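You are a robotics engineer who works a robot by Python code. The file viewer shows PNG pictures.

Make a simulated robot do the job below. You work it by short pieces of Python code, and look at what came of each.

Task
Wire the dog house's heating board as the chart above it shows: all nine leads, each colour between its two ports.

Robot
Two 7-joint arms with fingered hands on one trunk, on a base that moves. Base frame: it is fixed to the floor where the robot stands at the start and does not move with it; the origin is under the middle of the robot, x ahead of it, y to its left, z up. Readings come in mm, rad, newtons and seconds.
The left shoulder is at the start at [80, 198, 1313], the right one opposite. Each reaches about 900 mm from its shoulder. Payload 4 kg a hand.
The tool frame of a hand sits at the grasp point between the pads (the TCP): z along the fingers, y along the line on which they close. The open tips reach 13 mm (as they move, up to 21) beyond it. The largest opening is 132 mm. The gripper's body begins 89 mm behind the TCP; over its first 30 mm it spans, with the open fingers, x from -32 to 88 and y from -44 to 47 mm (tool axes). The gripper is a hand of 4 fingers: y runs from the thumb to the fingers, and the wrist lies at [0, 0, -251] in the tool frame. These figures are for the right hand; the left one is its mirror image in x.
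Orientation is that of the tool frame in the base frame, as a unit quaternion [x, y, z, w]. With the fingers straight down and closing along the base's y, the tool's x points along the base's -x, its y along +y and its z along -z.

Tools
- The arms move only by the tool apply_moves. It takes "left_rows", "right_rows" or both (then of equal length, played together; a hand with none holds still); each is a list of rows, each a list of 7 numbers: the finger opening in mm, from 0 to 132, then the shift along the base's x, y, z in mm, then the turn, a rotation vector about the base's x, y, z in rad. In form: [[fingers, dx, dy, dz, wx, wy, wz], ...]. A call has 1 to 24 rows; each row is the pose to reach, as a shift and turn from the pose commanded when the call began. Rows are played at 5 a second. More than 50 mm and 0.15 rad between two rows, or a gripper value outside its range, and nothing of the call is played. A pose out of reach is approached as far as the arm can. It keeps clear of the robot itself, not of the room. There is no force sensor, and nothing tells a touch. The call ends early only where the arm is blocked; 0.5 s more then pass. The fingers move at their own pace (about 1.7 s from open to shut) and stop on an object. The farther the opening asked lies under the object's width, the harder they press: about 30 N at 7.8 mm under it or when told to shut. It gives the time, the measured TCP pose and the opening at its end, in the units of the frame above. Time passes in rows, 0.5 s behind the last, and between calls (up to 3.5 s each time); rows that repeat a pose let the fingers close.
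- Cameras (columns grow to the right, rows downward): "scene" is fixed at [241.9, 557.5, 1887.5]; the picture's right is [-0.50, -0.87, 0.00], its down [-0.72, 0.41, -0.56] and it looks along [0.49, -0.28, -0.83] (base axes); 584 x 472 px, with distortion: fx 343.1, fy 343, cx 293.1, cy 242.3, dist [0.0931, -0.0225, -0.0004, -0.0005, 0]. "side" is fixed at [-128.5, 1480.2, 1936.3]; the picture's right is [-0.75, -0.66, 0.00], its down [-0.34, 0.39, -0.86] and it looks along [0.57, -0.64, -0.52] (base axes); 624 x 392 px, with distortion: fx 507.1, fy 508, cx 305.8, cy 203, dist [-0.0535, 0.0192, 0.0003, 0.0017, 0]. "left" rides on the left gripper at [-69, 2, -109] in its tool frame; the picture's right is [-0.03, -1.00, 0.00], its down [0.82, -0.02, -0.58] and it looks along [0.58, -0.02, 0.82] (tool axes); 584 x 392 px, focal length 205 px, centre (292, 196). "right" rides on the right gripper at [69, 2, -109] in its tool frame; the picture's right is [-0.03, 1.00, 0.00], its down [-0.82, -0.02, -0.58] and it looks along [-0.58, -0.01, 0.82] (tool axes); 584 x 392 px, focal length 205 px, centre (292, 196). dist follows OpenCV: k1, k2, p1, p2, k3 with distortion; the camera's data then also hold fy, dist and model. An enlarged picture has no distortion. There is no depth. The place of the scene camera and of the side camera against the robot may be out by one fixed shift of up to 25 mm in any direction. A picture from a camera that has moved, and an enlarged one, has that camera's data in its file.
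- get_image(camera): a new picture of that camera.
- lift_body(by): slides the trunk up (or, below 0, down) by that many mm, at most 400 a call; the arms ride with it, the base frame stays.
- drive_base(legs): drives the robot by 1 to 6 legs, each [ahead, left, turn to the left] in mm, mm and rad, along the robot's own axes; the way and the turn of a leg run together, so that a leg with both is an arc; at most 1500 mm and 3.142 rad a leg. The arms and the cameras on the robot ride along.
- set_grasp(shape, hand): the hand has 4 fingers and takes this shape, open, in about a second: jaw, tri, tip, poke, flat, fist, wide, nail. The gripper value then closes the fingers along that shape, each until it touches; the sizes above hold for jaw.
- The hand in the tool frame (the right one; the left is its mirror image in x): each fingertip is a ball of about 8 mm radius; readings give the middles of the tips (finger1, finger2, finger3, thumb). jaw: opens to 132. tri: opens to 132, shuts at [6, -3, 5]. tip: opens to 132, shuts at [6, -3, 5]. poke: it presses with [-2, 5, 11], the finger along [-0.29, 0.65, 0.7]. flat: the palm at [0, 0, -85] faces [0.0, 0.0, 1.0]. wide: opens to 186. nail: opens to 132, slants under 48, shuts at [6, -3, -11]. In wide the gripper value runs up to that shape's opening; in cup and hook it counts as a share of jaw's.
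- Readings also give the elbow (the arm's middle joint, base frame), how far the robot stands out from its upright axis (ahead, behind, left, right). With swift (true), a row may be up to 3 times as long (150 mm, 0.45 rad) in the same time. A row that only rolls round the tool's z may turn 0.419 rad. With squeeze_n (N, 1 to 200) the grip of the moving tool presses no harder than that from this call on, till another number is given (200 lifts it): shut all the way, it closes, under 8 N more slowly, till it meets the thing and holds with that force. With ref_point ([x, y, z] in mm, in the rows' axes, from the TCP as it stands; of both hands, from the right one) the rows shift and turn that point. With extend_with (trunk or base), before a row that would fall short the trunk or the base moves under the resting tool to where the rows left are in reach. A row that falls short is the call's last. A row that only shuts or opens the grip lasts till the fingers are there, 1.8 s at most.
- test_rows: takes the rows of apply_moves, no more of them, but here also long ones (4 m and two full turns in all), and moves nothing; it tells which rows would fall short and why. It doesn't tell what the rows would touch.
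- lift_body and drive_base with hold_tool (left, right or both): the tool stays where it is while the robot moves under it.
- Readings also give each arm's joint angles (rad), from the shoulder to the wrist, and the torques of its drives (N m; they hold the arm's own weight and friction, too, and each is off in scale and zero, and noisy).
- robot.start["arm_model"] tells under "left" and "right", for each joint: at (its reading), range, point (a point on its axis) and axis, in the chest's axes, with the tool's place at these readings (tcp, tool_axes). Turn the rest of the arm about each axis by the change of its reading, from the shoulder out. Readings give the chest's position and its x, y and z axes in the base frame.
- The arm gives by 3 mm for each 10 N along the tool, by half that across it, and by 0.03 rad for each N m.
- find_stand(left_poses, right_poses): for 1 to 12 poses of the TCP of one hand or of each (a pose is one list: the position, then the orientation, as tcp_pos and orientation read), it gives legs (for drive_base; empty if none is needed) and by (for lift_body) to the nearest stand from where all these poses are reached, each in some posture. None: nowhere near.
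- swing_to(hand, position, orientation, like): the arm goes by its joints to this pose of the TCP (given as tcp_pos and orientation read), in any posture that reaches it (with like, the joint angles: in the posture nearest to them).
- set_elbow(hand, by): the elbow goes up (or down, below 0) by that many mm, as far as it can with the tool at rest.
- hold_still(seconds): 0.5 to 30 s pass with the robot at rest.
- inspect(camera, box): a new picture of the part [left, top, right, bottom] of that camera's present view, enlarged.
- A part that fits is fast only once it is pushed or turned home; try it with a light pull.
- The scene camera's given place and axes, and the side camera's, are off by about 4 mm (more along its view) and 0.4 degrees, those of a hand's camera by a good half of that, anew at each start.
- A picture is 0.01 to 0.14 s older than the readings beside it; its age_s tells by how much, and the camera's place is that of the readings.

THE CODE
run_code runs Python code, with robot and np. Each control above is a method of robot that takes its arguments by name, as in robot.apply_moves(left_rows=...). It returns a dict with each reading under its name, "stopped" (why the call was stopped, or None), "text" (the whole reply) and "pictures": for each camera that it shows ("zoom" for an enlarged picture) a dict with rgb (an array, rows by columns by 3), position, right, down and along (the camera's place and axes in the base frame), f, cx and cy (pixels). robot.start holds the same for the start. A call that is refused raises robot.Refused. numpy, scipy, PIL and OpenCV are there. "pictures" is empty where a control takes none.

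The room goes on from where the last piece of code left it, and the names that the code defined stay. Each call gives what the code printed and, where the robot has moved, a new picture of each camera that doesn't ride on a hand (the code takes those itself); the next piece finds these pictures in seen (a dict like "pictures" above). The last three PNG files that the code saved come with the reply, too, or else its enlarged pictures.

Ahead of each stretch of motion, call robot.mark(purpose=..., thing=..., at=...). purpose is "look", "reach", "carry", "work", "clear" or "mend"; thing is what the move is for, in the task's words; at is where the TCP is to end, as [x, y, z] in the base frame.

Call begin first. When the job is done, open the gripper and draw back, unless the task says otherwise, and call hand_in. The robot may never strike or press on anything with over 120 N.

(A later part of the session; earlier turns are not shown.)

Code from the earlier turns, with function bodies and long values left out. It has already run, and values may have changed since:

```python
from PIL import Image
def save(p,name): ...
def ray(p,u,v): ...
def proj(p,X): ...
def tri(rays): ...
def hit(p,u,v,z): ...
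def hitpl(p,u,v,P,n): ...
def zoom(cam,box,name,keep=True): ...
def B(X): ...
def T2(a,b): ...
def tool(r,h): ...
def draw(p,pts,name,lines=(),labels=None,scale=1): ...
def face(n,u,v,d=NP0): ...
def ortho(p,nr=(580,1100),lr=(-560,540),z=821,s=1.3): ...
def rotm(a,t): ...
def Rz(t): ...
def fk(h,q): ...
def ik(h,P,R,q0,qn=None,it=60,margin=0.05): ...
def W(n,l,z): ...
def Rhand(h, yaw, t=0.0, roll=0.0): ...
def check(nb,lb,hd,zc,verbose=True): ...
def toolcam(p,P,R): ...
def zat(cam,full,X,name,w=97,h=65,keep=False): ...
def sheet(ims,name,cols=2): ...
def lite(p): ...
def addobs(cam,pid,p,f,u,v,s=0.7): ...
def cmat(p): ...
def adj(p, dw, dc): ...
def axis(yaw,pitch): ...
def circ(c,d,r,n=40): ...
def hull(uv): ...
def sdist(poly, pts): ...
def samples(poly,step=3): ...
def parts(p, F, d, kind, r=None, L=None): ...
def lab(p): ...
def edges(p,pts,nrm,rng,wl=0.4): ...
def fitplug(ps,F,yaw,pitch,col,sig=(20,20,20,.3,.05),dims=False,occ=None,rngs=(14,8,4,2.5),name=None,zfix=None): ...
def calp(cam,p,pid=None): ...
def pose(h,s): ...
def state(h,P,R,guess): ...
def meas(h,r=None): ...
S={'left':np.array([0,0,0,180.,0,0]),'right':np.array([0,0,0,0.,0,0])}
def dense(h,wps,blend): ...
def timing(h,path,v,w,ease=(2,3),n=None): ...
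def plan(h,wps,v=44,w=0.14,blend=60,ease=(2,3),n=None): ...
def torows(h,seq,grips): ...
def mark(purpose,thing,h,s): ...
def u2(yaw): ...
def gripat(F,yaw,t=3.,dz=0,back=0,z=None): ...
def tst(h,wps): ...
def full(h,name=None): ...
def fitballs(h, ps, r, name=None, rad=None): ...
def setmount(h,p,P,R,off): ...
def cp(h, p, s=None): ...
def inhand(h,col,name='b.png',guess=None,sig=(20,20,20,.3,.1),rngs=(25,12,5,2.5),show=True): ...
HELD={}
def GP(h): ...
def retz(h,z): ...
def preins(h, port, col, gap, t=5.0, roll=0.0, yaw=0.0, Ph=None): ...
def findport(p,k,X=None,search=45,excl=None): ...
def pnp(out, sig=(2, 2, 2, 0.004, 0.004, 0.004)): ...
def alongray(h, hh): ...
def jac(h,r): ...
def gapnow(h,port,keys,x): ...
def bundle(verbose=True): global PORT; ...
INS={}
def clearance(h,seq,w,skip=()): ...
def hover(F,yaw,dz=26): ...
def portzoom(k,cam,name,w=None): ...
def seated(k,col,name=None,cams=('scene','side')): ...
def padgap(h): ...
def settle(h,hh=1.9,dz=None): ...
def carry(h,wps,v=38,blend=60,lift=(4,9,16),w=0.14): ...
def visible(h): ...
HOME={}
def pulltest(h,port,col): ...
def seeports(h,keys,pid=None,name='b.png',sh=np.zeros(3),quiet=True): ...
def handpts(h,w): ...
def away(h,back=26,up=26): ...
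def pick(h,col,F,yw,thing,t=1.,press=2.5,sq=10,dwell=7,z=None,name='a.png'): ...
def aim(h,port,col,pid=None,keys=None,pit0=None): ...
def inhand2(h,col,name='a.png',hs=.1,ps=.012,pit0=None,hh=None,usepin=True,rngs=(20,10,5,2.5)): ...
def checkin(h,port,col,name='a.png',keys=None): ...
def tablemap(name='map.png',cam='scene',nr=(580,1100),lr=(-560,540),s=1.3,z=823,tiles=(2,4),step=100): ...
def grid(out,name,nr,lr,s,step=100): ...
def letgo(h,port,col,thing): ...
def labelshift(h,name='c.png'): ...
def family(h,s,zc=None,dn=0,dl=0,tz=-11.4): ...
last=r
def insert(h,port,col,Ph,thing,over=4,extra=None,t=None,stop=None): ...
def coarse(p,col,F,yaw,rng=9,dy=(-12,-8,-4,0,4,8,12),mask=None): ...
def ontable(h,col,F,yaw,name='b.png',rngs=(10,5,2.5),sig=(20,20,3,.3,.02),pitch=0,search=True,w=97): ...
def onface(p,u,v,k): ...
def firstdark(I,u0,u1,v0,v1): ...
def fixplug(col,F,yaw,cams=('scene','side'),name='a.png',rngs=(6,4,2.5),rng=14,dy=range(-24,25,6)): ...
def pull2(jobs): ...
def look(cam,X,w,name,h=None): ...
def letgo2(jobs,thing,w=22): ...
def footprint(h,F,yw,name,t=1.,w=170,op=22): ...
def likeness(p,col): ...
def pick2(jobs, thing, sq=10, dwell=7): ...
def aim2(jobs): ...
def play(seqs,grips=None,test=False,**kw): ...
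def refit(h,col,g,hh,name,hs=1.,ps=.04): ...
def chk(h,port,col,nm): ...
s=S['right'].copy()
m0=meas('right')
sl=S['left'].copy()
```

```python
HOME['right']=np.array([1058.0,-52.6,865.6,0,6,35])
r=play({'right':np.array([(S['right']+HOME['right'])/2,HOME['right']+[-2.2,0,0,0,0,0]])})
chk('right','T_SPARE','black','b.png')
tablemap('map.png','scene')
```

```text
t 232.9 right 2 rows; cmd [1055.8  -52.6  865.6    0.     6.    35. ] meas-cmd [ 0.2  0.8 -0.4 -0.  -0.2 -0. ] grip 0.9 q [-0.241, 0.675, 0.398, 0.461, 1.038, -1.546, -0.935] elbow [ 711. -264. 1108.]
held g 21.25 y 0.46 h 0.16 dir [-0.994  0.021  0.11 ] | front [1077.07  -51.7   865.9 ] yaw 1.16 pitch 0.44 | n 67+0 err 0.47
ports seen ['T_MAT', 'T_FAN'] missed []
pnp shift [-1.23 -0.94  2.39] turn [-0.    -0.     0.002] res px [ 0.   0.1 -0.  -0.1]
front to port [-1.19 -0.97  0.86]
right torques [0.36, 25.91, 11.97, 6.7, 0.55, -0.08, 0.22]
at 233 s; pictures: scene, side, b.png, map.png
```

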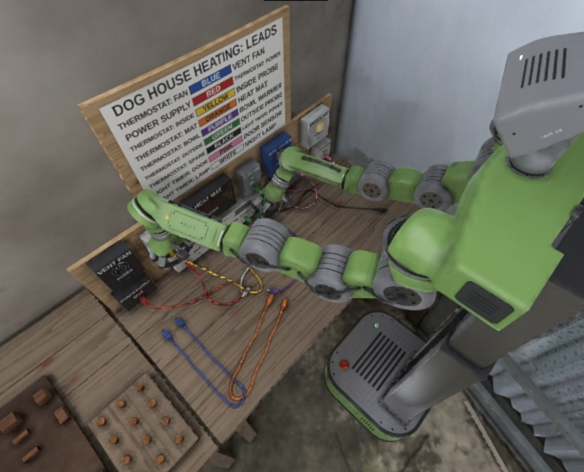

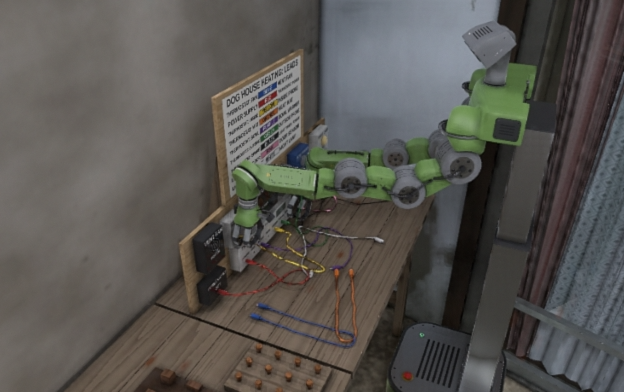

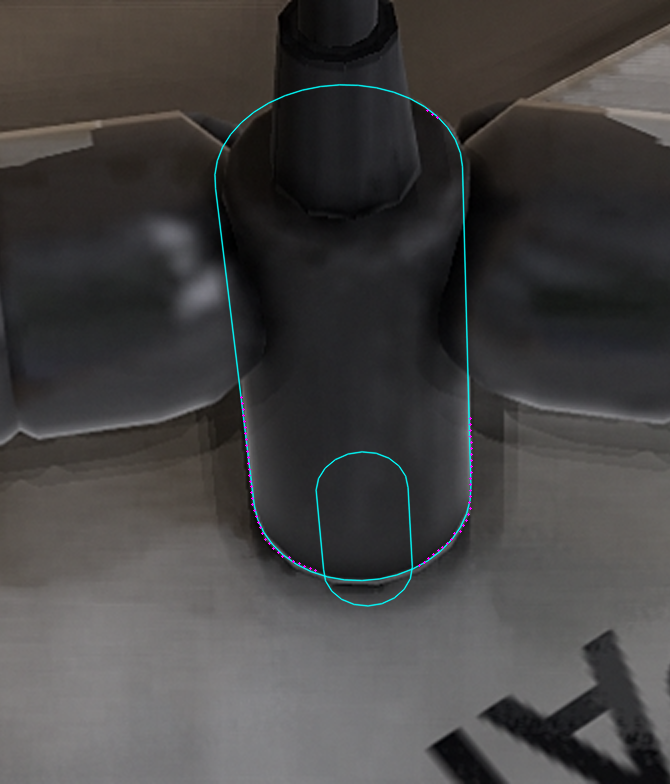

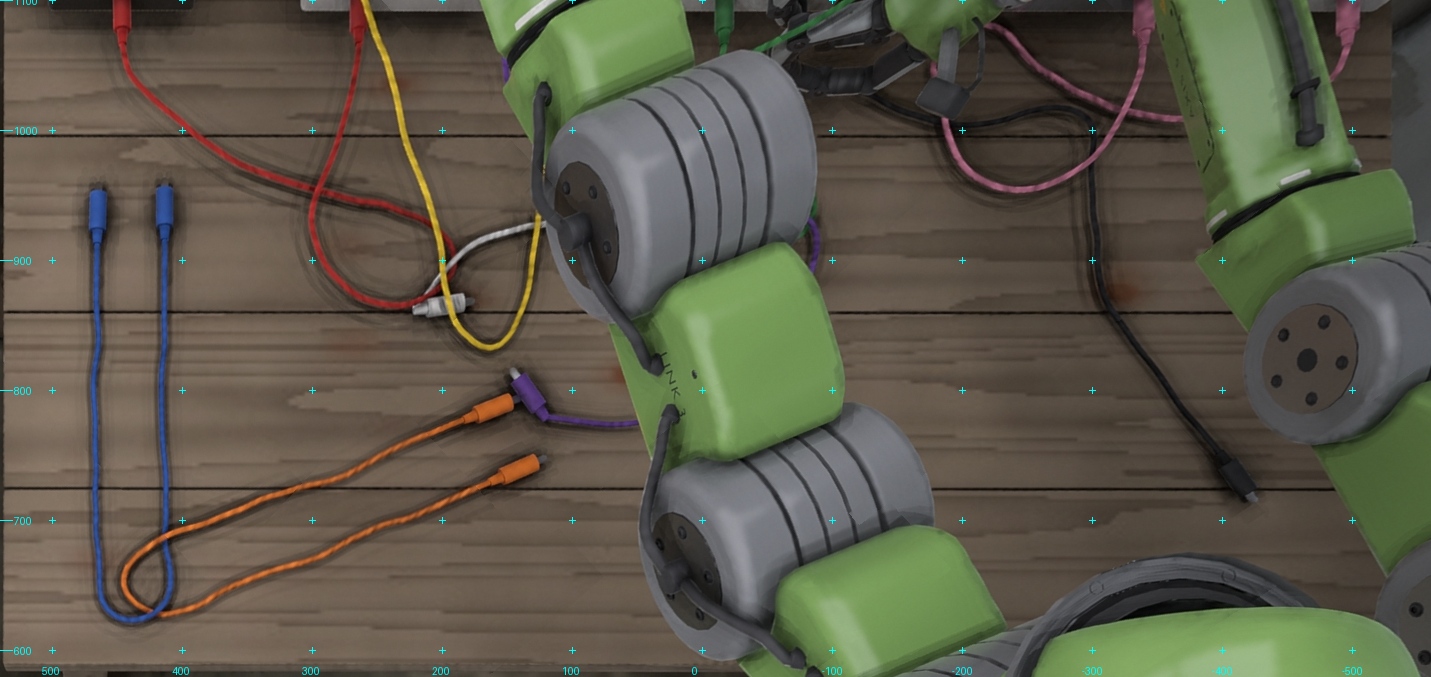

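```python
Fb,yb=fixplug('black',(722,-420),-143,cams=('scene',),name='b.png',rng=5,dy=(-6,-3,0,3,6))
Fo,yo=fixplug('orange',(797,149),-67,cams=('scene','side'),name='a.png',rng=5,dy=(-6,-3,0,3,6))
zc=last['chest position'][2];print(zc)
family('right',hover(Fb,yb),zc=zc+40);print();family('left',hover(Fo,yo),zc=zc+40);print();family('right',np.array([1057,-198,865,0,10,0.]),zc=zc+40);print();family('left',np.array([1057,218,865,0,9,0.]),zc=zc+40)
for t,ro in((9,0),(5,-13),(5,-18),(7,-15),(5,-22)):
    print('T_MAT',t,ro);clearance('left',[np.array([1058,218,866,0,t,ro])],19)
```

```text
black front [ 722.8 -415.   826.3] yaw -143.5 30 0.3
views differ by [-0.2 -1.1  0. ]
orange front [790.1 149.2 826.5] yaw -68.4 66 0.11
1288.2
    [ 0.21 -1.05  2.11  0.3   0.48 -1.64  1.22] J3 [ 312. -295. 1244.] J4 [ 472. -329. 1193.]
    [ 0.21 -1.01  1.89  0.6   0.55 -1.79  1.28] J3 [ 315. -295. 1240.] J4 [ 463. -327. 1159.]
    [ 0.21 -0.91  1.61  0.9   0.64 -1.97  1.37] J3 [ 324. -297. 1225.] J4 [ 457. -326. 1120.]
    [ 0.21 -0.75  1.28  1.2   0.75 -2.17  1.48] J3 [ 342. -301. 1205.] J4 [ 457. -326. 1079.]
    [ 0.21 -0.54  0.91  1.5   0.89 -2.39  1.62] J3 [ 370. -307. 1184.] J4 [ 461. -327. 1040.]
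    [ 0.21 -0.3   0.47  1.8   1.07 -2.62  1.8 ] J3 [ 406. -315. 1168.] J4 [ 468. -328. 1008.]
    [ 0.21 -0.02 -0.04  2.1   1.22 -2.79  1.95] J3 [ 450. -324. 1160.] J4 [ 474. -329.  990.]

    [ 0.36 -0.82  1.95  0.3   0.54 -1.71 -2.6 ] J3 [ 340.   28. 1214.] J4 [ 496.   85. 1174.]
    [ 0.36 -0.79  1.73  0.6   0.61 -1.86 -2.53] J3 [ 343.   29. 1210.] J4 [ 489.   83. 1140.]
    [ 0.36 -0.7   1.46  0.9   2.48 -4.24 -0.66] J3 [ 353.   33. 1200.] J4 [ 486.   82. 1103.]
    [ 0.36 -3.79  3.59  1.2   2.84 -5.11 -0.31] J3 [ 551.  106. 1461.] J4 [ 552.  106. 1290.]
    [ 0.36 -0.35  0.75  1.5   0.96 -2.44 -2.17] J3 [ 400.   50. 1170.] J4 [ 493.   84. 1030.]
    [ 0.36 -0.11  0.31  1.8   1.11 -2.63 -2.02] J3 [ 436.   63. 1161.] J4 [ 499.   87. 1003.]
    [ 0.36  0.17 -0.24  2.1   1.2  -2.74 -1.93] J3 [ 481.   80. 1162.] J4 [503.  88. 992.]

    [-0.23  0.55  0.65  0.3   0.43 -1.58 -0.87] J3 [ 539. -305. 1185.] J4 [ 704. -267. 1157.]
    [-0.23  0.58  0.42  0.6   0.48 -1.71 -0.82] J3 [ 543. -304. 1188.] J4 [ 700. -268. 1126.]
    [-0.23  0.7   0.07  0.9   0.53 -1.81 -0.77] J3 [ 560. -300. 1200.] J4 [ 699. -268. 1104.]
    [-0.23  1.04 -0.58  1.2   0.52 -1.79 -0.78] J3 [ 595. -292. 1243.] J4 [ 699. -268. 1108.]

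    [ 0.27  0.61  0.58  0.3   0.51 -1.59 -1.37] J3 [ 548.   95. 1190.] J4 [ 711.  139. 1161.]
    [ 0.27  0.65  0.34  0.6   0.57 -1.72 -1.31] J3 [ 552.   97. 1194.] J4 [ 707.  138. 1131.]
    [ 0.27  0.79 -0.03  0.9   0.61 -1.81 -1.27] J3 [ 569.  101. 1209.] J4 [ 705.  138. 1111.]
T_MAT 9 0
clear: {'device': (0.8, 'box', 0), 'plug': (2.2, 'finger', 0)}
T_MAT 5 -13
clear: {'device': (8.0, 'link6', 0), 'board': (35.7, 'box', 0), 'stub': (10.7, 'link6', 0), 'plug': (-4.8, 'finger', 0)}
T_MAT 5 -18
clear: {'device': (6.1, 'box', 0), 'board': (35.7, 'box', 0), 'stub': (-2.3, 'link6', 0), 'plug': (-7.5, 'finger', 0)}
T_MAT 7 -15
clear: {'device': (10.3, 'box', 0), 'board': (39.2, 'box', 0), 'stub': (9.0, 'link6', 0), 'plug': (-6.0, 'finger', 0)}
T_MAT 5 -22
clear: {'device': (-1.6, 'box', 0), 'board': (35.7, 'box', 0), 'stub': (-11.2, 'link6', 0), 'plug': (-8.9, 'finger', 0)}
at 233 s; pictures: b.png, a.png
```

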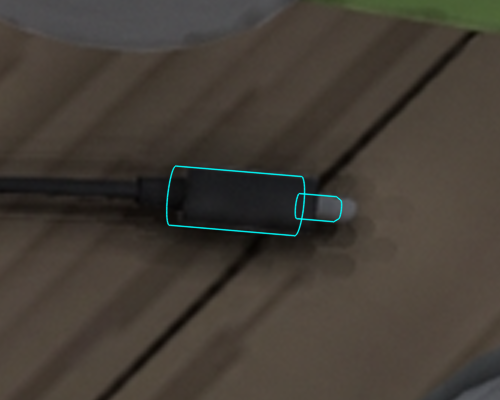

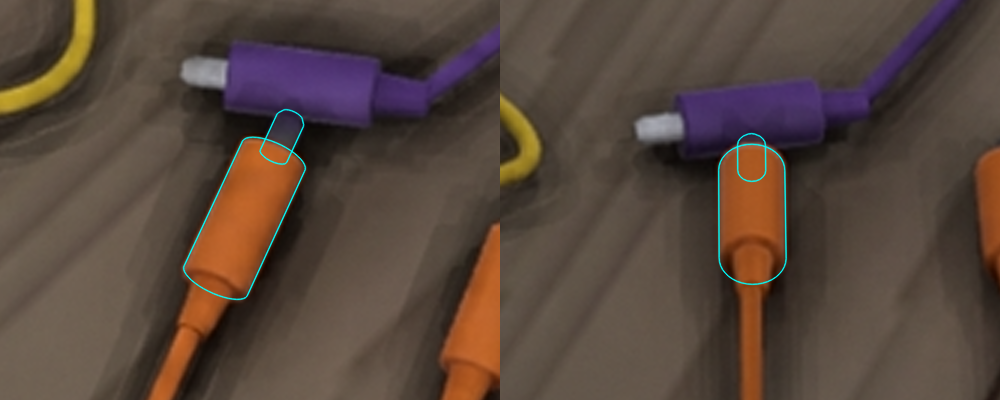

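```python
r=play({'right':np.array([HOME['right']+[-4,0,0,0,0,0]])});print(r['right_joint torques'])
chk('right','T_SPARE','black','b.png')
INS['T_SPARE']='black';INS['INPROBE']='yellow';mark('clear','black lead and yellow lead','right',HOME['right']+[-30,-20,30,0,0,0])
hr=HOME['right']+[-2,0,0,0,0,0];hl=HOME['left']+[-1,0,0,0,0,0]
r=play({'right':np.array([hr]*3),'left':np.array([hl]*3)},{'right':19,'left':22});print(padgap('right'),padgap('left'))
aR=away('right',20,26);aL=away('left',34,20)
seqR=plan('right',[aR,aR+[-45,-25,0,-5,-2,-10]],blend=25);seqL=plan('left',[aL,aL+[-60,-5,-25,-8,0,0]],blend=25)
clearance('right',seqR,19,skip=['T_SPARE']);clearance('left',seqL,22,skip=['INPROBE']);print(seqR.round(0),seqL.round(0))
sheet(seated('T_SPARE','black')+seated('INPROBE','yellow'),'c.png',4)
```

```text
t 233.3 right 1 rows; cmd [1054.   -52.6  865.6    0.     6.    35. ] meas-cmd [ 1.7  0.1 -1.  -0.  -0.2 -0. ] grip 0.9 q [-0.241, 0.668, 0.407, 0.464, 1.04, -1.552, -0.93] elbow [ 712. -263. 1107.]
[-1.11, 22.39, 10.94, 5.99, 0.99, -0.57, 0.18]
held g 21.54 y 0.42 h 0.16 dir [-0.992  0.014  0.123] | front [1075.55  -51.69  865.57] yaw 1.27 pitch -0.38 | n 66+0 err 0.43
ports seen ['T_MAT'] missed ['T_FAN']
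pnp shift [-2.5   1.05  0.98] turn [ 0. -0.  0.] res px [-0.  0.]
front to port [-0.87  0.88 -0.21]
right torques [-1.11, 22.39, 10.94, 5.99, 0.99, -0.57, 0.18]
t 234.4 right 3 rows; cmd [1056.   -52.6  865.6    0.     6.    35. ] meas-cmd [-0.5  0.7  0.3 -0.  -0.2 -0. ] grip 19.7 q [-0.243, 0.679, 0.398, 0.459, 1.038, -1.548, -0.935] elbow [ 713. -262. 1110.]
t 234.4 left 3 rows; cmd [1057.5  307.4  984.5    0.     3.     0. ] meas-cmd [ 0.1 -1.6  0.7 -0.1  0.1  0.3] grip 21.3 q [0.391, 0.984, 0.539, 0.176, 0.686, -2.016, -1.288] elbow [ 737.  186. 1222.]
36.3 40.4
clear: {'device': (12.0, 'box', 0), 'stub': (20.6, 'link6', 0), 'plug': (10.4, 'palm', 0)}
clear: {'device': (21.4, 'box', 0), 'stub': (26.6, 'finger', 0)}
[[1045.  -60.  876.   -0.    6.   35.]
 [1015.  -77.  887.   -2.    5.   31.]
 [ 997.  -88.  887.   -4.    4.   27.]
 [ 988.  -92.  887.   -5.    4.   25.]] [[1046.  307.  991.    0.    3.    0.]
 [1018.  307.  999.   -1.    3.    0.]
 [ 989.  305.  990.   -4.    3.    0.]
 [ 971.  303.  983.   -7.    3.    0.]
 [ 962.  302.  979.   -8.    3.    0.]]
at 234 s; pictures: scene, side, b.png, c.png
```

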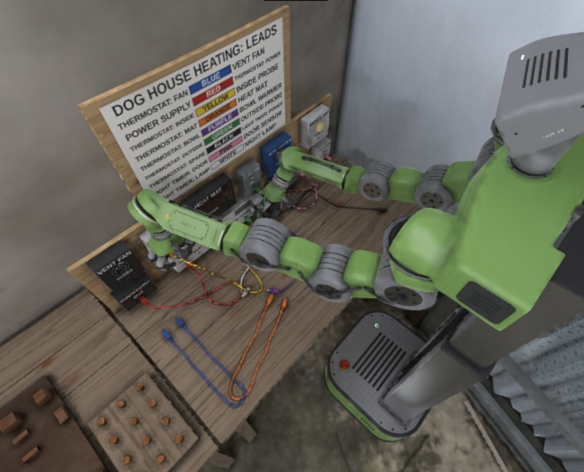

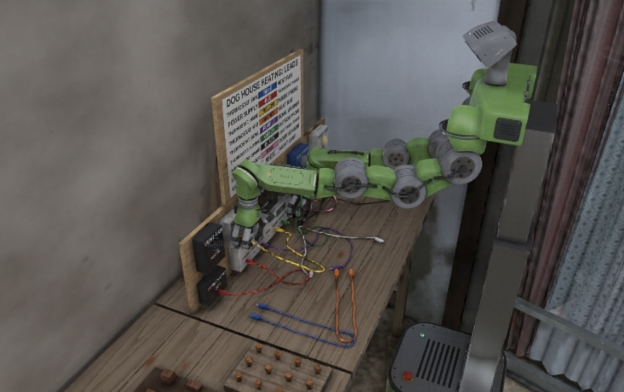

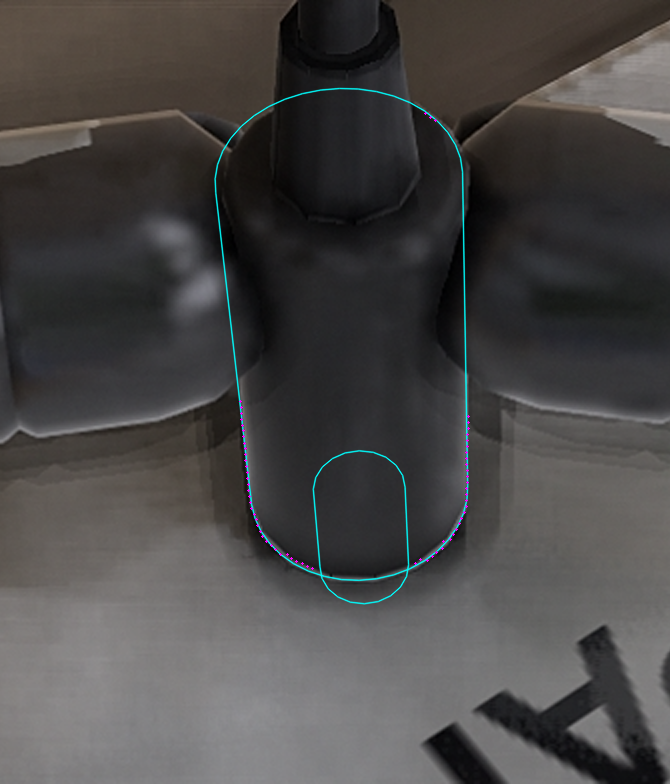

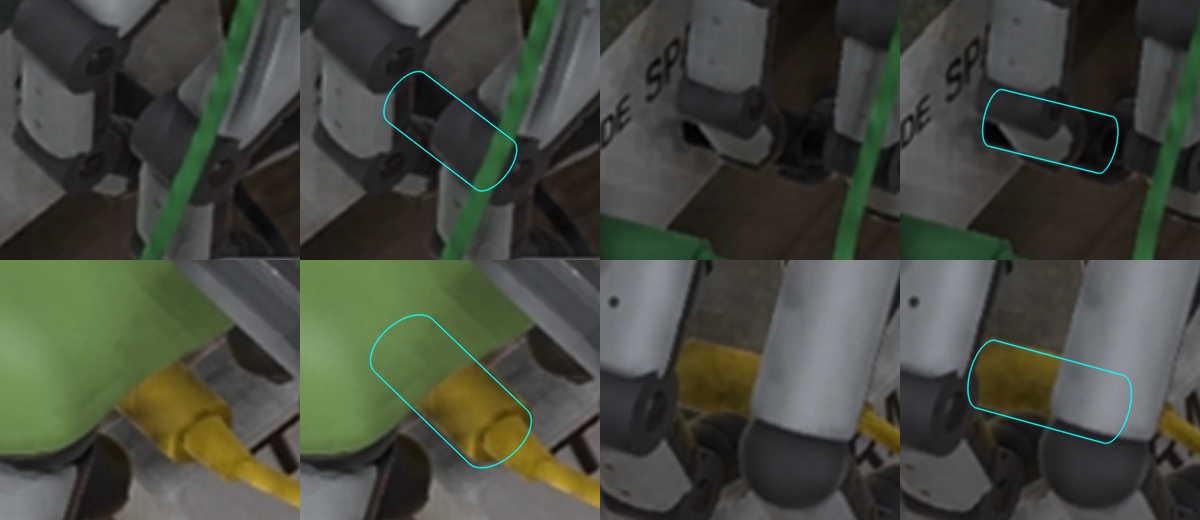

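```python
r=play({'right':seqR,'left':seqL})
mark('reach','black lead and orange lead','right',hover(Fb,yb))
z0={h:meas(h) for h in S};last=robot.lift_body(by=40);print(last['stopped'],last['chest position'])
for h in S:
    m=meas(h);print(h,(m-z0[h]).round(1));S[h]=S[h]+[0,0,40,0,0,0]
Fb=Fb+[-2.5,-2,0];hvR=hover(Fb,yb);hvL=hover(Fo,yo)
seqR=plan('right',[[880,-300,915,-75,2,5],hvR+[25,10,16,10,0,0],hvR],blend=60,w=.147)
seqL=plan('left',[[860,235,950,-40,2,0],hvL+[5,5,25,3,0,0],hvL],blend=60,n=len(seqR))
r=play({'right':seqR,'left':seqL},{'right':22},test=True)
if 'every row' in r['text']:
    r=play({'right':seqR,'left':seqL},{'right':22})
    Fb,yb=ontable('right','black',Fb,yb,name='b.png',rngs=(5,3,2.5))
    Fo,yo=ontable('left','orange',Fo,yo,name='a.png')
    sheet(seated('T_SPARE','black')+seated('INPROBE','yellow'),'c.png',4)
```

```text
t 236.0 right 5 rows; cmd [988.3 -92.4 886.8  -5.    4.   25. ] meas-cmd [-1.2 -0.1  0.7  0.1  0.1  0.3] grip 19.7 q [-0.269, 0.22, 0.855, 0.702, 0.984, -1.874, -0.569] elbow [ 643. -274. 1075.]
t 236.0 left 5 rows; cmd [962.5 302.4 979.5  -8.    3.    0. ] meas-cmd [-1.7 -1.4  0.9 -0.2  0.1  0.4] grip 21.4 q [0.461, 0.36, 1.148, 0.391, 0.901, -2.346, -1.292] elbow [ 657.  171. 1158.]
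None [396.8, -9.6, 1326.1]
left [ 1.   1.  38.6 -0.  -0.2 -0.2]
right [ 1.1  0.8 39.7 -0.1 -0.2  0. ]
19 rows; every row is in reach
left fingertips at the last pose, as now bent (base frame): [[659.0, 409.0, 853.0], [681.0, 380.0, 854.0], [712.0, 406.0, 854.0], [688.0, 433.0, 853.0]]
right fingertips at the last pose, as now bent (base frame): [[859.0, -148.0, 853.0], [837.0, -177.0, 854.0], [808.0, -156.0, 854.0], [830.0, -126.0, 853.0]]
STOPPED stopped in row 17 (right hand): the arm was blocked (arm near the robot's body); the commanded pose is now the measured one t: 241.4
left_tcp_pos: [697.2, 426.1, 882.0]
left_orientation: [0.931, -0.365, 0.01, -0.001]
left_grip_width: 21.4
left_shape: nail
left_fingertips: [[-18.1, 19.5, -11.4], [17.5, 20.8, -11.0], [18.2, -19.6, -10.7], [-17.1, -18.7, -11.1]]
left_joint angles: [0.379, -0.574, 1.405, 1.033, 0.895, -2.353, -2.115]
left_joint torques: [0.04, 8.6, 9.77, 5.79, -0.16, -0.22, 0.06]
left_elbow: [454.5, 238.4, 1079.3]
right_tcp_pos: [864.4, -108.4, 867.4]
right_orientation: [0.794, 0.608, -0.001, 0.012]
right_grip_width: 21.4
right_shape: nail
right_fingertips: [[17.6, 19.5, -11.4], [-18.0, 19.3, -10.9], [-17.9, -19.3, -11.1], [18.1, -19.4, -11.3]]
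right_joint angles: [0.086, -0.73, 1.527, 0.984, 0.761, -2.211, 1.26]
right_joint torques: [0.88, 7.63, 10.84, 6.61, 0.07, -0.06, 0.14]
right_elbow: [559.0, -168.1, 1092.6]
left joints allow a turn about the tool's z of: [1.222, -5.236]
right joints allow a turn about the tool's z of: [1.745, -4.712]
trunk travel left (down, up): [-717.0, 123.0]
robot x, y, heading: [392.3, -11.0, 0.294]
stands out: [496.0, 275.0, 416.0, 292.0]
chest position: [395.0, -11.3, 1307.9]
chest axes: [[0.9548, 0.2973, -0.002], [-0.2973, 0.9548, -0.0006], [0.0018, 0.0012, 1.0]]
stopped in row 17 (right hand): the arm was blocked (arm near the robot's body); the commanded pose is now the measured one
t 241.4 right 19 rows; cmd [ 736.4 -405.1  854.3 -143.5    1.     0. ] meas-cmd [46.4 28.4 24.8 21.  -0.1  1. ] grip 21.4 q [0.086, -0.73, 1.527, 0.984, 0.761, -2.211, 1.26] elbow [ 483. -327. 1093.]
t 241.4 left 19 rows; cmd [782.7 167.8 854.3 -68.4   1.    0. ] meas-cmd [18.7 15.  39.4  8.2  0.   0.5] grip 21.4 q [0.379, -0.574, 1.405, 1.033, 0.895, -2.353, -2.115] elbow [ 505.   92. 1079.]
Traceback (most recent call last):
  File "code117", line 11, in <module>
    r=play({'right':seqR,'left':seqL},{'right':22})
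  File "code105", line 9, in play
    raise RuntimeError('stopped; state resynced %s'%S)
RuntimeError: stopped; state resynced {'left': array([801.43 , 182.765, 893.72 , -60.2  ,   1.025,   0.525]), 'right': array([ 782.751, -376.694,  879.088, -122.495,    0.927,    1.022])}
at 241 s; pictures: scene, side
```

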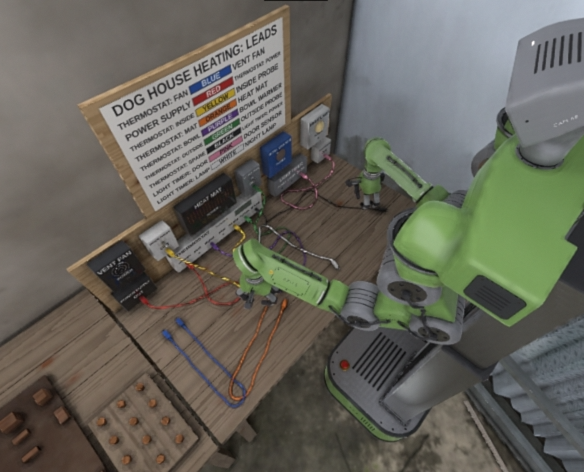

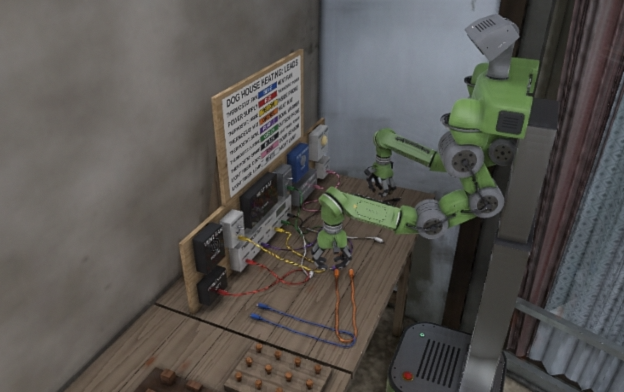

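```python
mark('mend','black lead','right',hvR)
last=robot.set_elbow(hand='right',by=-65);print(last['stopped'],last['right_joint angles'],B(last['right_elbow']),(meas('right')-S['right']).round(1),last['chest position'])
seqR=plan('right',[hvR],v=30);seqL=plan('left',[hvL],v=30,n=len(seqR))
mark('reach','black lead and orange lead','right',hvR)
r=play({'right':seqR,'left':seqL},{'right':22})
Fb,yb=ontable('right','black',Fb,yb,name='b.png',rngs=(5,3,2.5))
Fo,yo=ontable('left','orange',Fo,yo,name='a.png')
sheet(seated('T_SPARE','black')+seated('INPROBE','yellow'),'c.png',4)
```

```text
None [0.086, -0.73, 1.527, 0.984, 0.761, -2.211, 1.258] [ 483.213 -327.481 1092.6  ] [-0.8  0.5 -1.  -0.  -0.1  0.1] [394.2, -11.2, 1308.1]
STOPPED stopped in row 3 (right hand): the arm was blocked (arm near the robot's body); the commanded pose is now the measured one t: 243.8
left_tcp_pos: [693.5, 423.9, 872.4]
left_orientation: [0.925, -0.379, 0.009, 0.001]
left_grip_width: 21.4
left_shape: nail
left_fingertips: [[-18.1, 19.5, -11.4], [17.5, 20.8, -11.0], [18.2, -19.6, -10.7], [-17.1, -18.7, -11.1]]
left_joint angles: [0.377, -0.581, 1.379, 1.054, 0.881, -2.332, -2.161]
left_joint torques: [-0.21, 9.23, 9.16, 5.67, -0.21, -0.2, 0.04]
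left_elbow: [451.4, 233.9, 1074.7]
right_tcp_pos: [858.6, -117.1, 863.0]
right_orientation: [0.819, 0.574, -0.003, 0.011]
right_grip_width: 21.4
right_shape: nail
right_fingertips: [[17.6, 19.5, -11.4], [-18.0, 19.3, -10.9], [-17.9, -19.3, -11.1], [18.1, -19.4, -11.3]]
right_joint angles: [0.108, -0.764, 1.532, 0.995, 0.747, -2.189, 1.306]
right_joint torques: [1.04, 7.55, 10.91, 6.51, 0.04, -0.05, 0.15]
right_elbow: [552.0, -169.4, 1091.6]
left joints allow a turn about the tool's z of: [1.222, -5.236]
right joints allow a turn about the tool's z of: [1.745, -4.712]
trunk travel left (down, up): [-717.0, 123.0]
robot x, y, heading: [392.3, -11.1, 0.294]
stands out: [491.0, 275.0, 415.0, 303.0]
chest position: [394.7, -10.8, 1308.1]
chest axes: [[0.9548, 0.2973, -0.0017], [-0.2973, 0.9548, -0.0004], [0.0015, 0.0009, 1.0]]
stopped in row 3 (right hand): the arm was blocked (arm near the robot's body); the commanded pose is now the measured one
t 243.8 right 5 rows; cmd [ 736.4 -405.1  854.3 -143.5    1.     0. ] meas-cmd [37.1 22.7 20.4 16.1  0.   0.8] grip 21.4 q [0.108, -0.764, 1.532, 0.995, 0.747, -2.189, 1.306] elbow [ 476. -327. 1092.]
t 243.8 left 5 rows; cmd [782.7 167.8 854.3 -68.4   1.    0. ] meas-cmd [14.1 13.7 29.8  6.4 -0.   0.3] grip 21.4 q [0.377, -0.581, 1.379, 1.054, 0.881, -2.332, -2.161] elbow [ 501.   88. 1075.]
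Traceback (most recent call last):
  File "code118", line 5, in <module>
    r=play({'right':seqR,'left':seqL},{'right':22})
  File "code105", line 9, in play
    raise RuntimeError('stopped; state resynced %s'%S)
RuntimeError: stopped; state resynced {'left': array([796.811, 181.53 , 884.112, -61.948,   0.998,   0.285]), 'right': array([ 773.433, -382.399,  874.713, -127.332,    1.005,    0.835])}
at 244 s; pictures: scene, side
```

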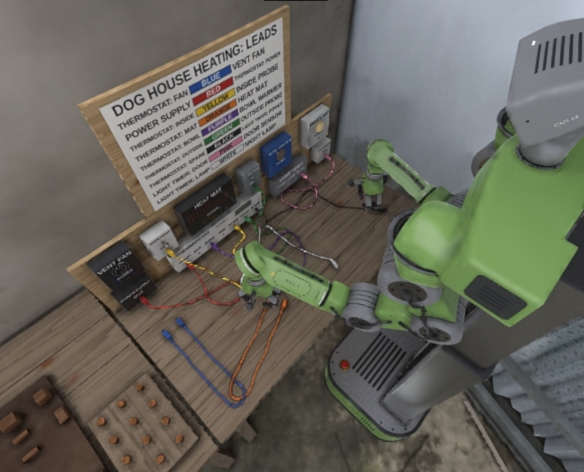

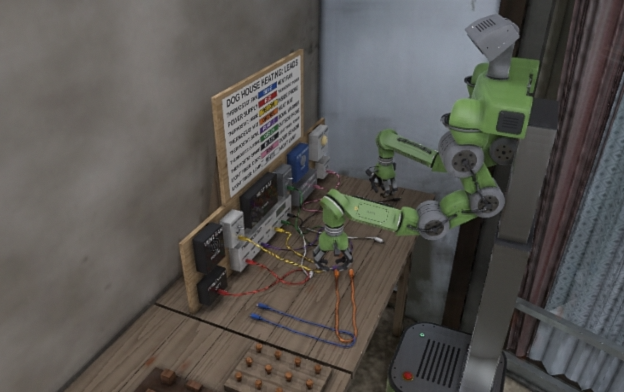

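```python
mark('reach','black lead and orange lead','right',hvR)
def drive(legs):
    global last
    last=robot.drive_base(legs=legs);print(last['stopped'],last['robot x, y, heading'],last['chest position'])
    for h in S: S[h]=meas(h);print(h,S[h].round(1))
drive([[-55,0,0]])
seqR=plan('right',[hvR],v=30);seqL=plan('left',[hvL],v=30,n=len(seqR))
r=play({'right':seqR,'left':seqL},{'right':22})
Fb,yb=ontable('right','black',Fb,yb,name='b.png',rngs=(5,3,2.5))
Fo,yo=ontable('left','orange',Fo,yo,name='a.png')
sheet(seated('T_SPARE','black')+seated('INPROBE','yellow'),'c.png',4)
```

```text
None [341.1, -31.5, 0.304] [337.7, -28.6, 1307.5]
left [736.8 180.7 886.7 -61.9   1.1   0.7]
right [ 713.8 -381.9  876.3 -127.2    0.8    1.1]
t 247.7 right 4 rows; cmd [ 736.4 -405.1  854.3 -143.5    1.     0. ] meas-cmd [ 2.   0.4 -3.9  0.1  0.3 -0.3] grip 21.4 q [0.176, -0.586, 1.468, 0.817, 0.719, -2.124, 1.482] elbow [ 456. -338. 1089.]
t 247.7 left 4 rows; cmd [782.7 167.8 854.3 -68.4   1.    0. ] meas-cmd [ 1.9 -0.5 -2.4  0.1 -0.1 -0.3] grip 21.4 q [0.307, -0.347, 1.204, 0.918, 0.81, -2.224, -2.274] elbow [ 481.   97. 1067.]
plug front [ 718.76 -416.15  829.44] yaw,pitch [-144.8    -3.01] 153 0.21
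plug front [786.84 148.63 827.11] yaw,pitch [-68.58   1.19] 161 0.13
at 248 s; pictures: scene, side, b.png, a.png, c.png
```

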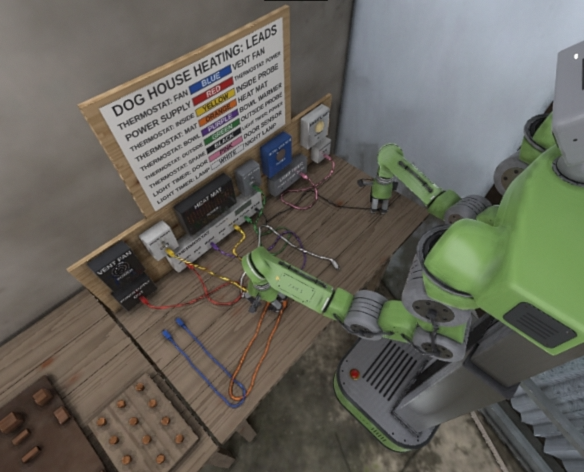

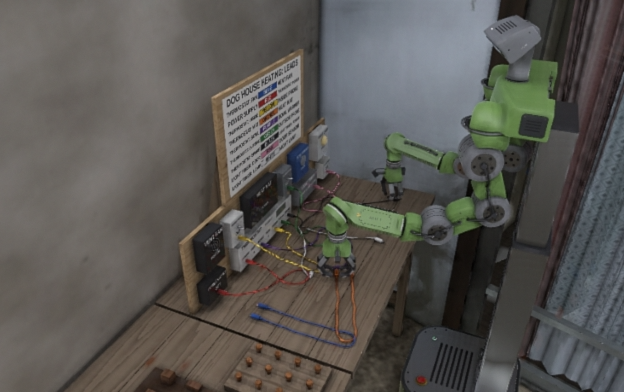

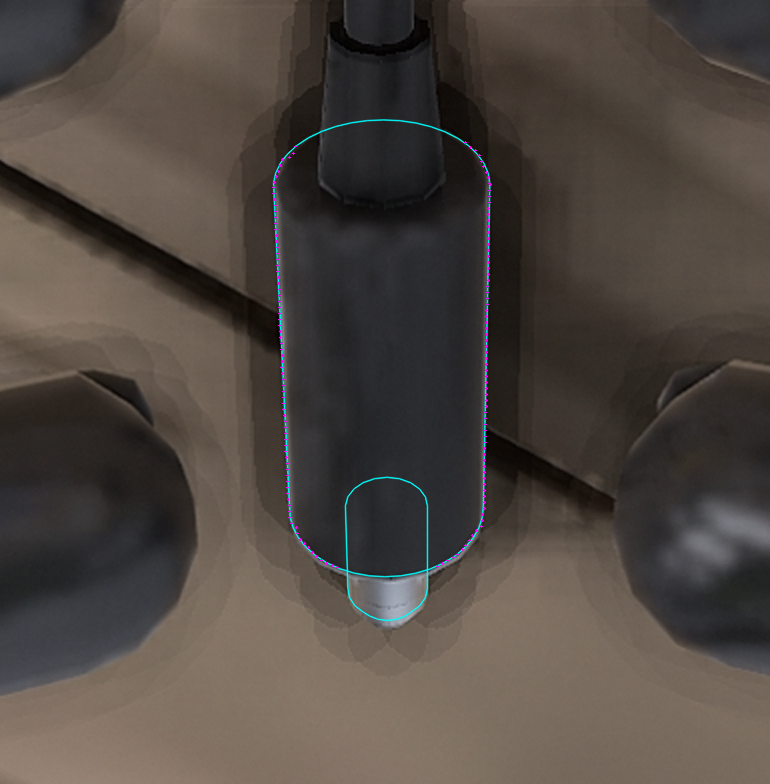

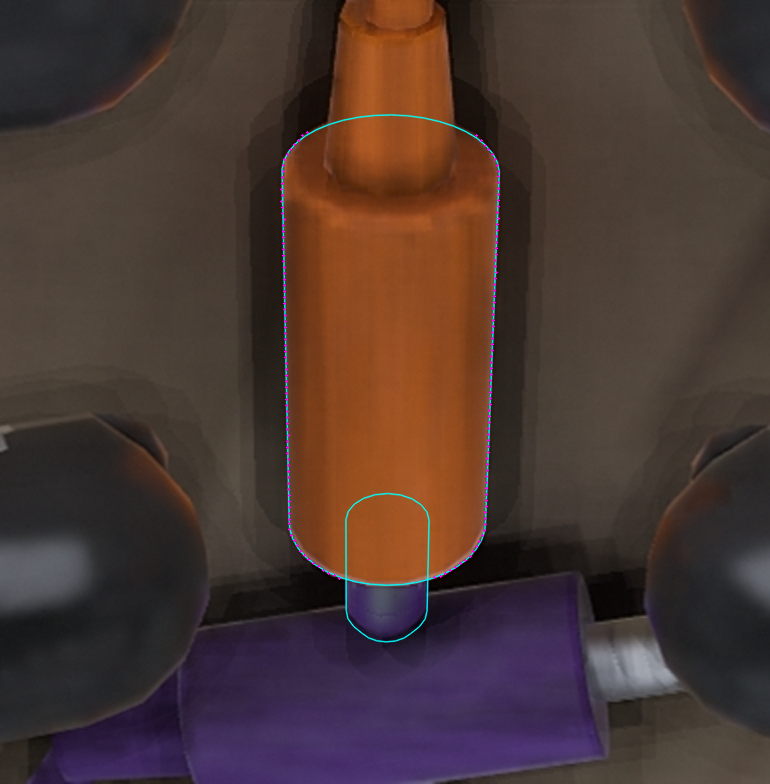

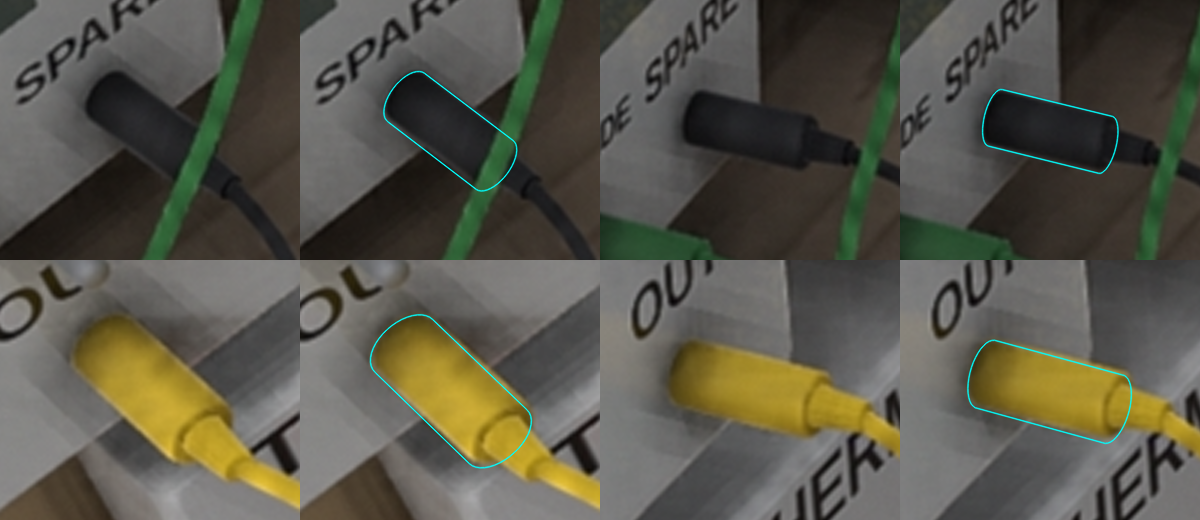

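```python
Fb[2]=828.8;Fb[:2]+=.5*u2(yb)[:2]
ok=pick2({'right':('black',Fb,yb,1),'left':('orange',Fo,yo,1)},'black lead and orange lead');print(ok)
```

```text
t 250.5 right 11 rows; cmd [ 734.7 -404.9  828.4 -144.8    1.     0. ] meas-cmd [ 3.5 -1.3  0.4 -0.  -0.2 -0.1] grip 3.8 q [0.183, -0.564, 1.401, 0.812, 0.675, -2.042, 1.456] elbow [ 452. -337. 1078.]
t 250.5 left 11 rows; cmd [779.5 167.2 826.7 -68.6   1.    0. ] meas-cmd [ 4.   0.6  1.9  0.1 -0.1 -0.2] grip 4.8 q [0.305, -0.332, 1.131, 0.923, 0.756, -2.14, -2.325] elbow [ 483.   94. 1059.]
right [[17.8, 5.7, -11.1], [-17.6, 11.8, -11.0], [-18.4, -11.4, -12.2], [19.2, -8.1, -11.8]] pad gap 23.2
held g 20.25 y 0.20 h 1.73 dir [-0.999  0.044  0.024] | front [ 718.78 -417.48  826.57] yaw -142.27 pitch -0.35 | n 74+45 err 0.48
left [[-18.2, 6.9, -11.8], [18.4, 11.5, -13.1], [18.2, -11.9, -12.7], [-18.7, -8.6, -12.5]] pad gap 23.4
held g 19.13 y 0.64 h 1.92 dir [1.    0.012 0.029] | front [785.72 149.09 824.6 ] yaw -69.29 pitch -0.65 | n 76+45 err 0.38
True
at 251 s; pictures: scene, side, a.png, b.png
```

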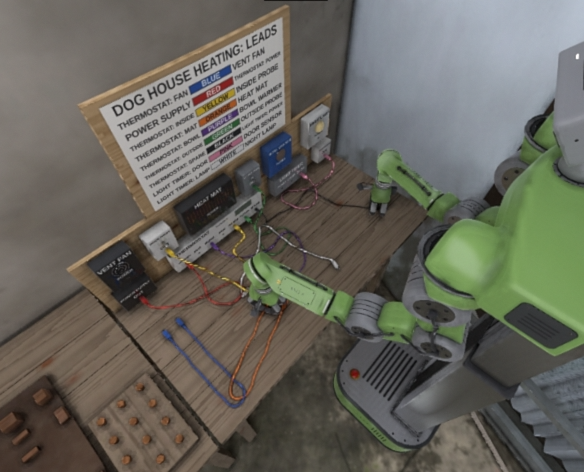

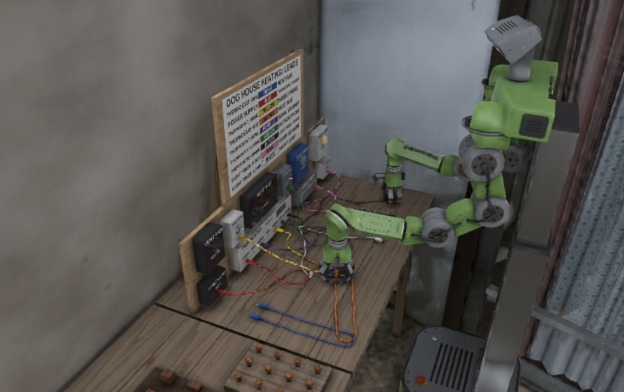

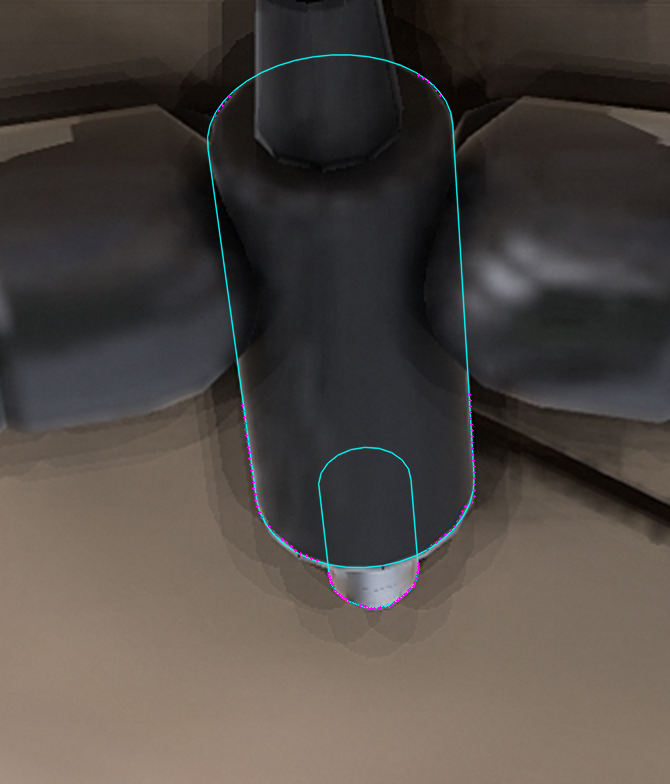

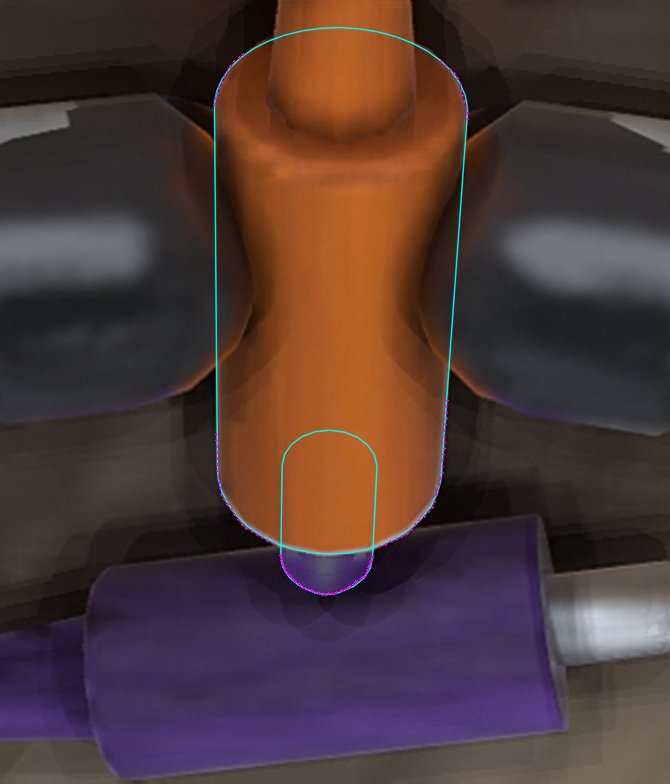

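```python
full('left','c.png')
piR=preins('right','L_POWER','black',13,t=10,yaw=-2.5);piL=preins('left','T_MAT','orange',13,t=10,yaw=.5);print(piR,piL)
clearance('right',[piR+[23,0,2,0,0,0]],19);clearance('left',[piL+[23,0,2,0,0,0]],19)
a=look('side',(815,190,850),70,'z1');save(a,'a.png')
```

```text
[1034.806 -198.455  861.662   -2.5     10.       0.   ] [1036.285  219.045  862.155    0.5     10.       0.   ]
clear: {'device': (2.8, 'box', 0), 'stub': (18.5, 'link6', 0)}
clear: {'device': (1.3, 'box', 0), 'plug': (1.0, 'finger', 0)}
at 251 s; pictures: c.png, a.png
```

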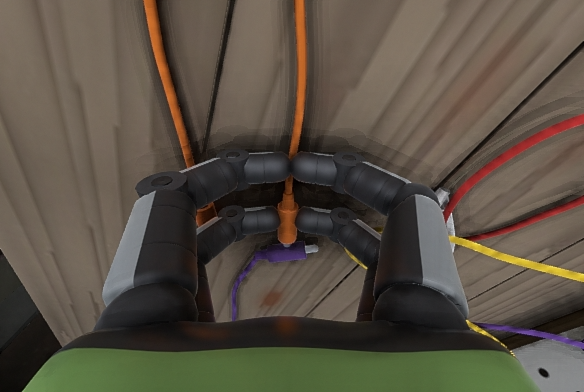

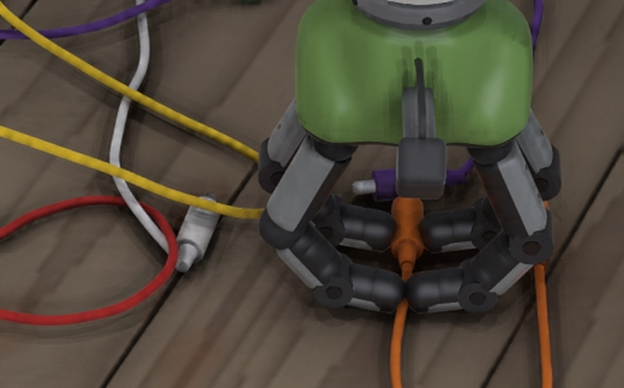

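```python
sL=S['left'].copy();sR=S['right'].copy();b=-u2(sL[3]);b=np.r_[b[:2],0,0,0,0]
seqL=np.array([sL+b*1.5+[0,0,4,0,0,0],sL+b*3+[0,0,10,0,0,0],sL+b*4+[0,0,20,1,0,0],sL+b*4+[2,0,42,5,0,0],sL+b*4+[6,0,66,11,0,0],sL+b*4+[10,0,80,15,0,0]])
seqR=np.array([sR+[0,0,4,0,0,0],sR+[0,0,9,0,0,0],sR+[2,1,16,1,0,0],sR+[16,8,28,6,0,0],sR+[40,20,40,13,0,0],sR+[56,28,46,18,0,0]])
mark('carry','black lead and orange lead','right',piR)
r=play({'right':seqR,'left':seqL});drive([[38,0,0]])
seqR=plan('right',[[890,-290,915,-80,3,0],[975,-200,892,-14,8,0],piR],blend=60,v=45,w=.147)
seqL=plan('left',[[900,178,945,-30,3,0],[1000,196,925,-4,8,0],piL+[-6,-3,12,0,0,0],piL],blend=40,n=len(seqR))
print(len(seqR),len(seqL));clearance('right',seqR,6);clearance('left',seqL,6)
r=play({'right':seqR,'left':seqL});print('R',padgap('right'),'L',padgap('left'))
PH=aim2({'left':('T_MAT','orange','l10'),'right':('L_POWER','black','r4')})
tablemap('map.png','side')
Image.open('c.png').save('c.png');Image.open('a.png').save('a.png')
```

```text
t 252.9 right 6 rows; cmd [ 790.7 -376.9  874.4 -126.8    1.     0. ] meas-cmd [ 2.5  0.3 -3.4 -0.1  0.  -0.3] grip 3.1 q [0.08, -0.361, 1.41, 0.686, 0.745, -2.168, 1.318] elbow [ 498. -335. 1100.]
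t 252.9 left 6 rows; cmd [788.1 171.  906.7 -53.6   1.    0. ] meas-cmd [ 3.   1.3 -3.7  0.1  0.  -0.3] grip 3.6 q [0.311, -0.391, 1.396, 0.848, 0.894, -2.349, -1.936] elbow [ 490.   98. 1095.]
None [374.5, -18.0, 0.302] [379.3, -15.4, 1307.6]
left [830.4 173.3 903.2 -53.5   1.   -0.3]
right [ 830.5 -376.1  871.1 -126.9    1.    -0.3]
17 17
clear: {'device': (25.9, 'box', 16)}
clear: {'device': (24.3, 'box', 16), 'plug': (6.6, 'finger', 16)}
t 259.1 right 17 rows; cmd [1034.8 -198.5  861.7   -2.5   10.     0. ] meas-cmd [-0.8  0.2 -0.9 -0.  -0.3  0.1] grip 3.2 q [-0.236, 0.515, 0.562, 0.555, 0.499, -1.761, -0.747] elbow [ 675. -267. 1114.]
t 259.1 left 17 rows; cmd [1036.3  219.   862.2    0.5   10.     0. ] meas-cmd [-0.9 -1.9  0.9 -0.1  0.1  0. ] grip 3.6 q [0.269, 0.527, 0.681, 0.358, 0.55, -1.669, -1.332] elbow [ 679.  138. 1137.]
R 23.8 L 22.6
held g 18.61 y 0.62 h 2.03 dir [0.999 0.005 0.051] | front [1055.11  218.51  862.45] yaw 0.24 pitch 7.08 | n 72+43 err 0.31
ports seen ['T_MAT'] missed []
pnp shift [-0.55  0.98 -0.96] turn [0.    0.001 0.001] res px [-0.  0.]
port [1076.85  219.39  863.29] layout [1077.46  218.3   864.35]
held g 20.04 y 0.22 h 1.51 dir [-0.998  0.038  0.039] | front [1054.94 -198.35  862.87] yaw -0.28 pitch 7.73 | n 72+43 err 0.35
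ports seen ['L_POWER'] missed []
pnp shift [0.77 0.91 1.34] turn [ 0.    -0.001  0.001] res px [-0. -0.]
port [1077.88 -197.22  865.84] layout [1077.03 -198.24  864.35]
at 259 s; pictures: scene, side, map.png, c.png, a.png
```

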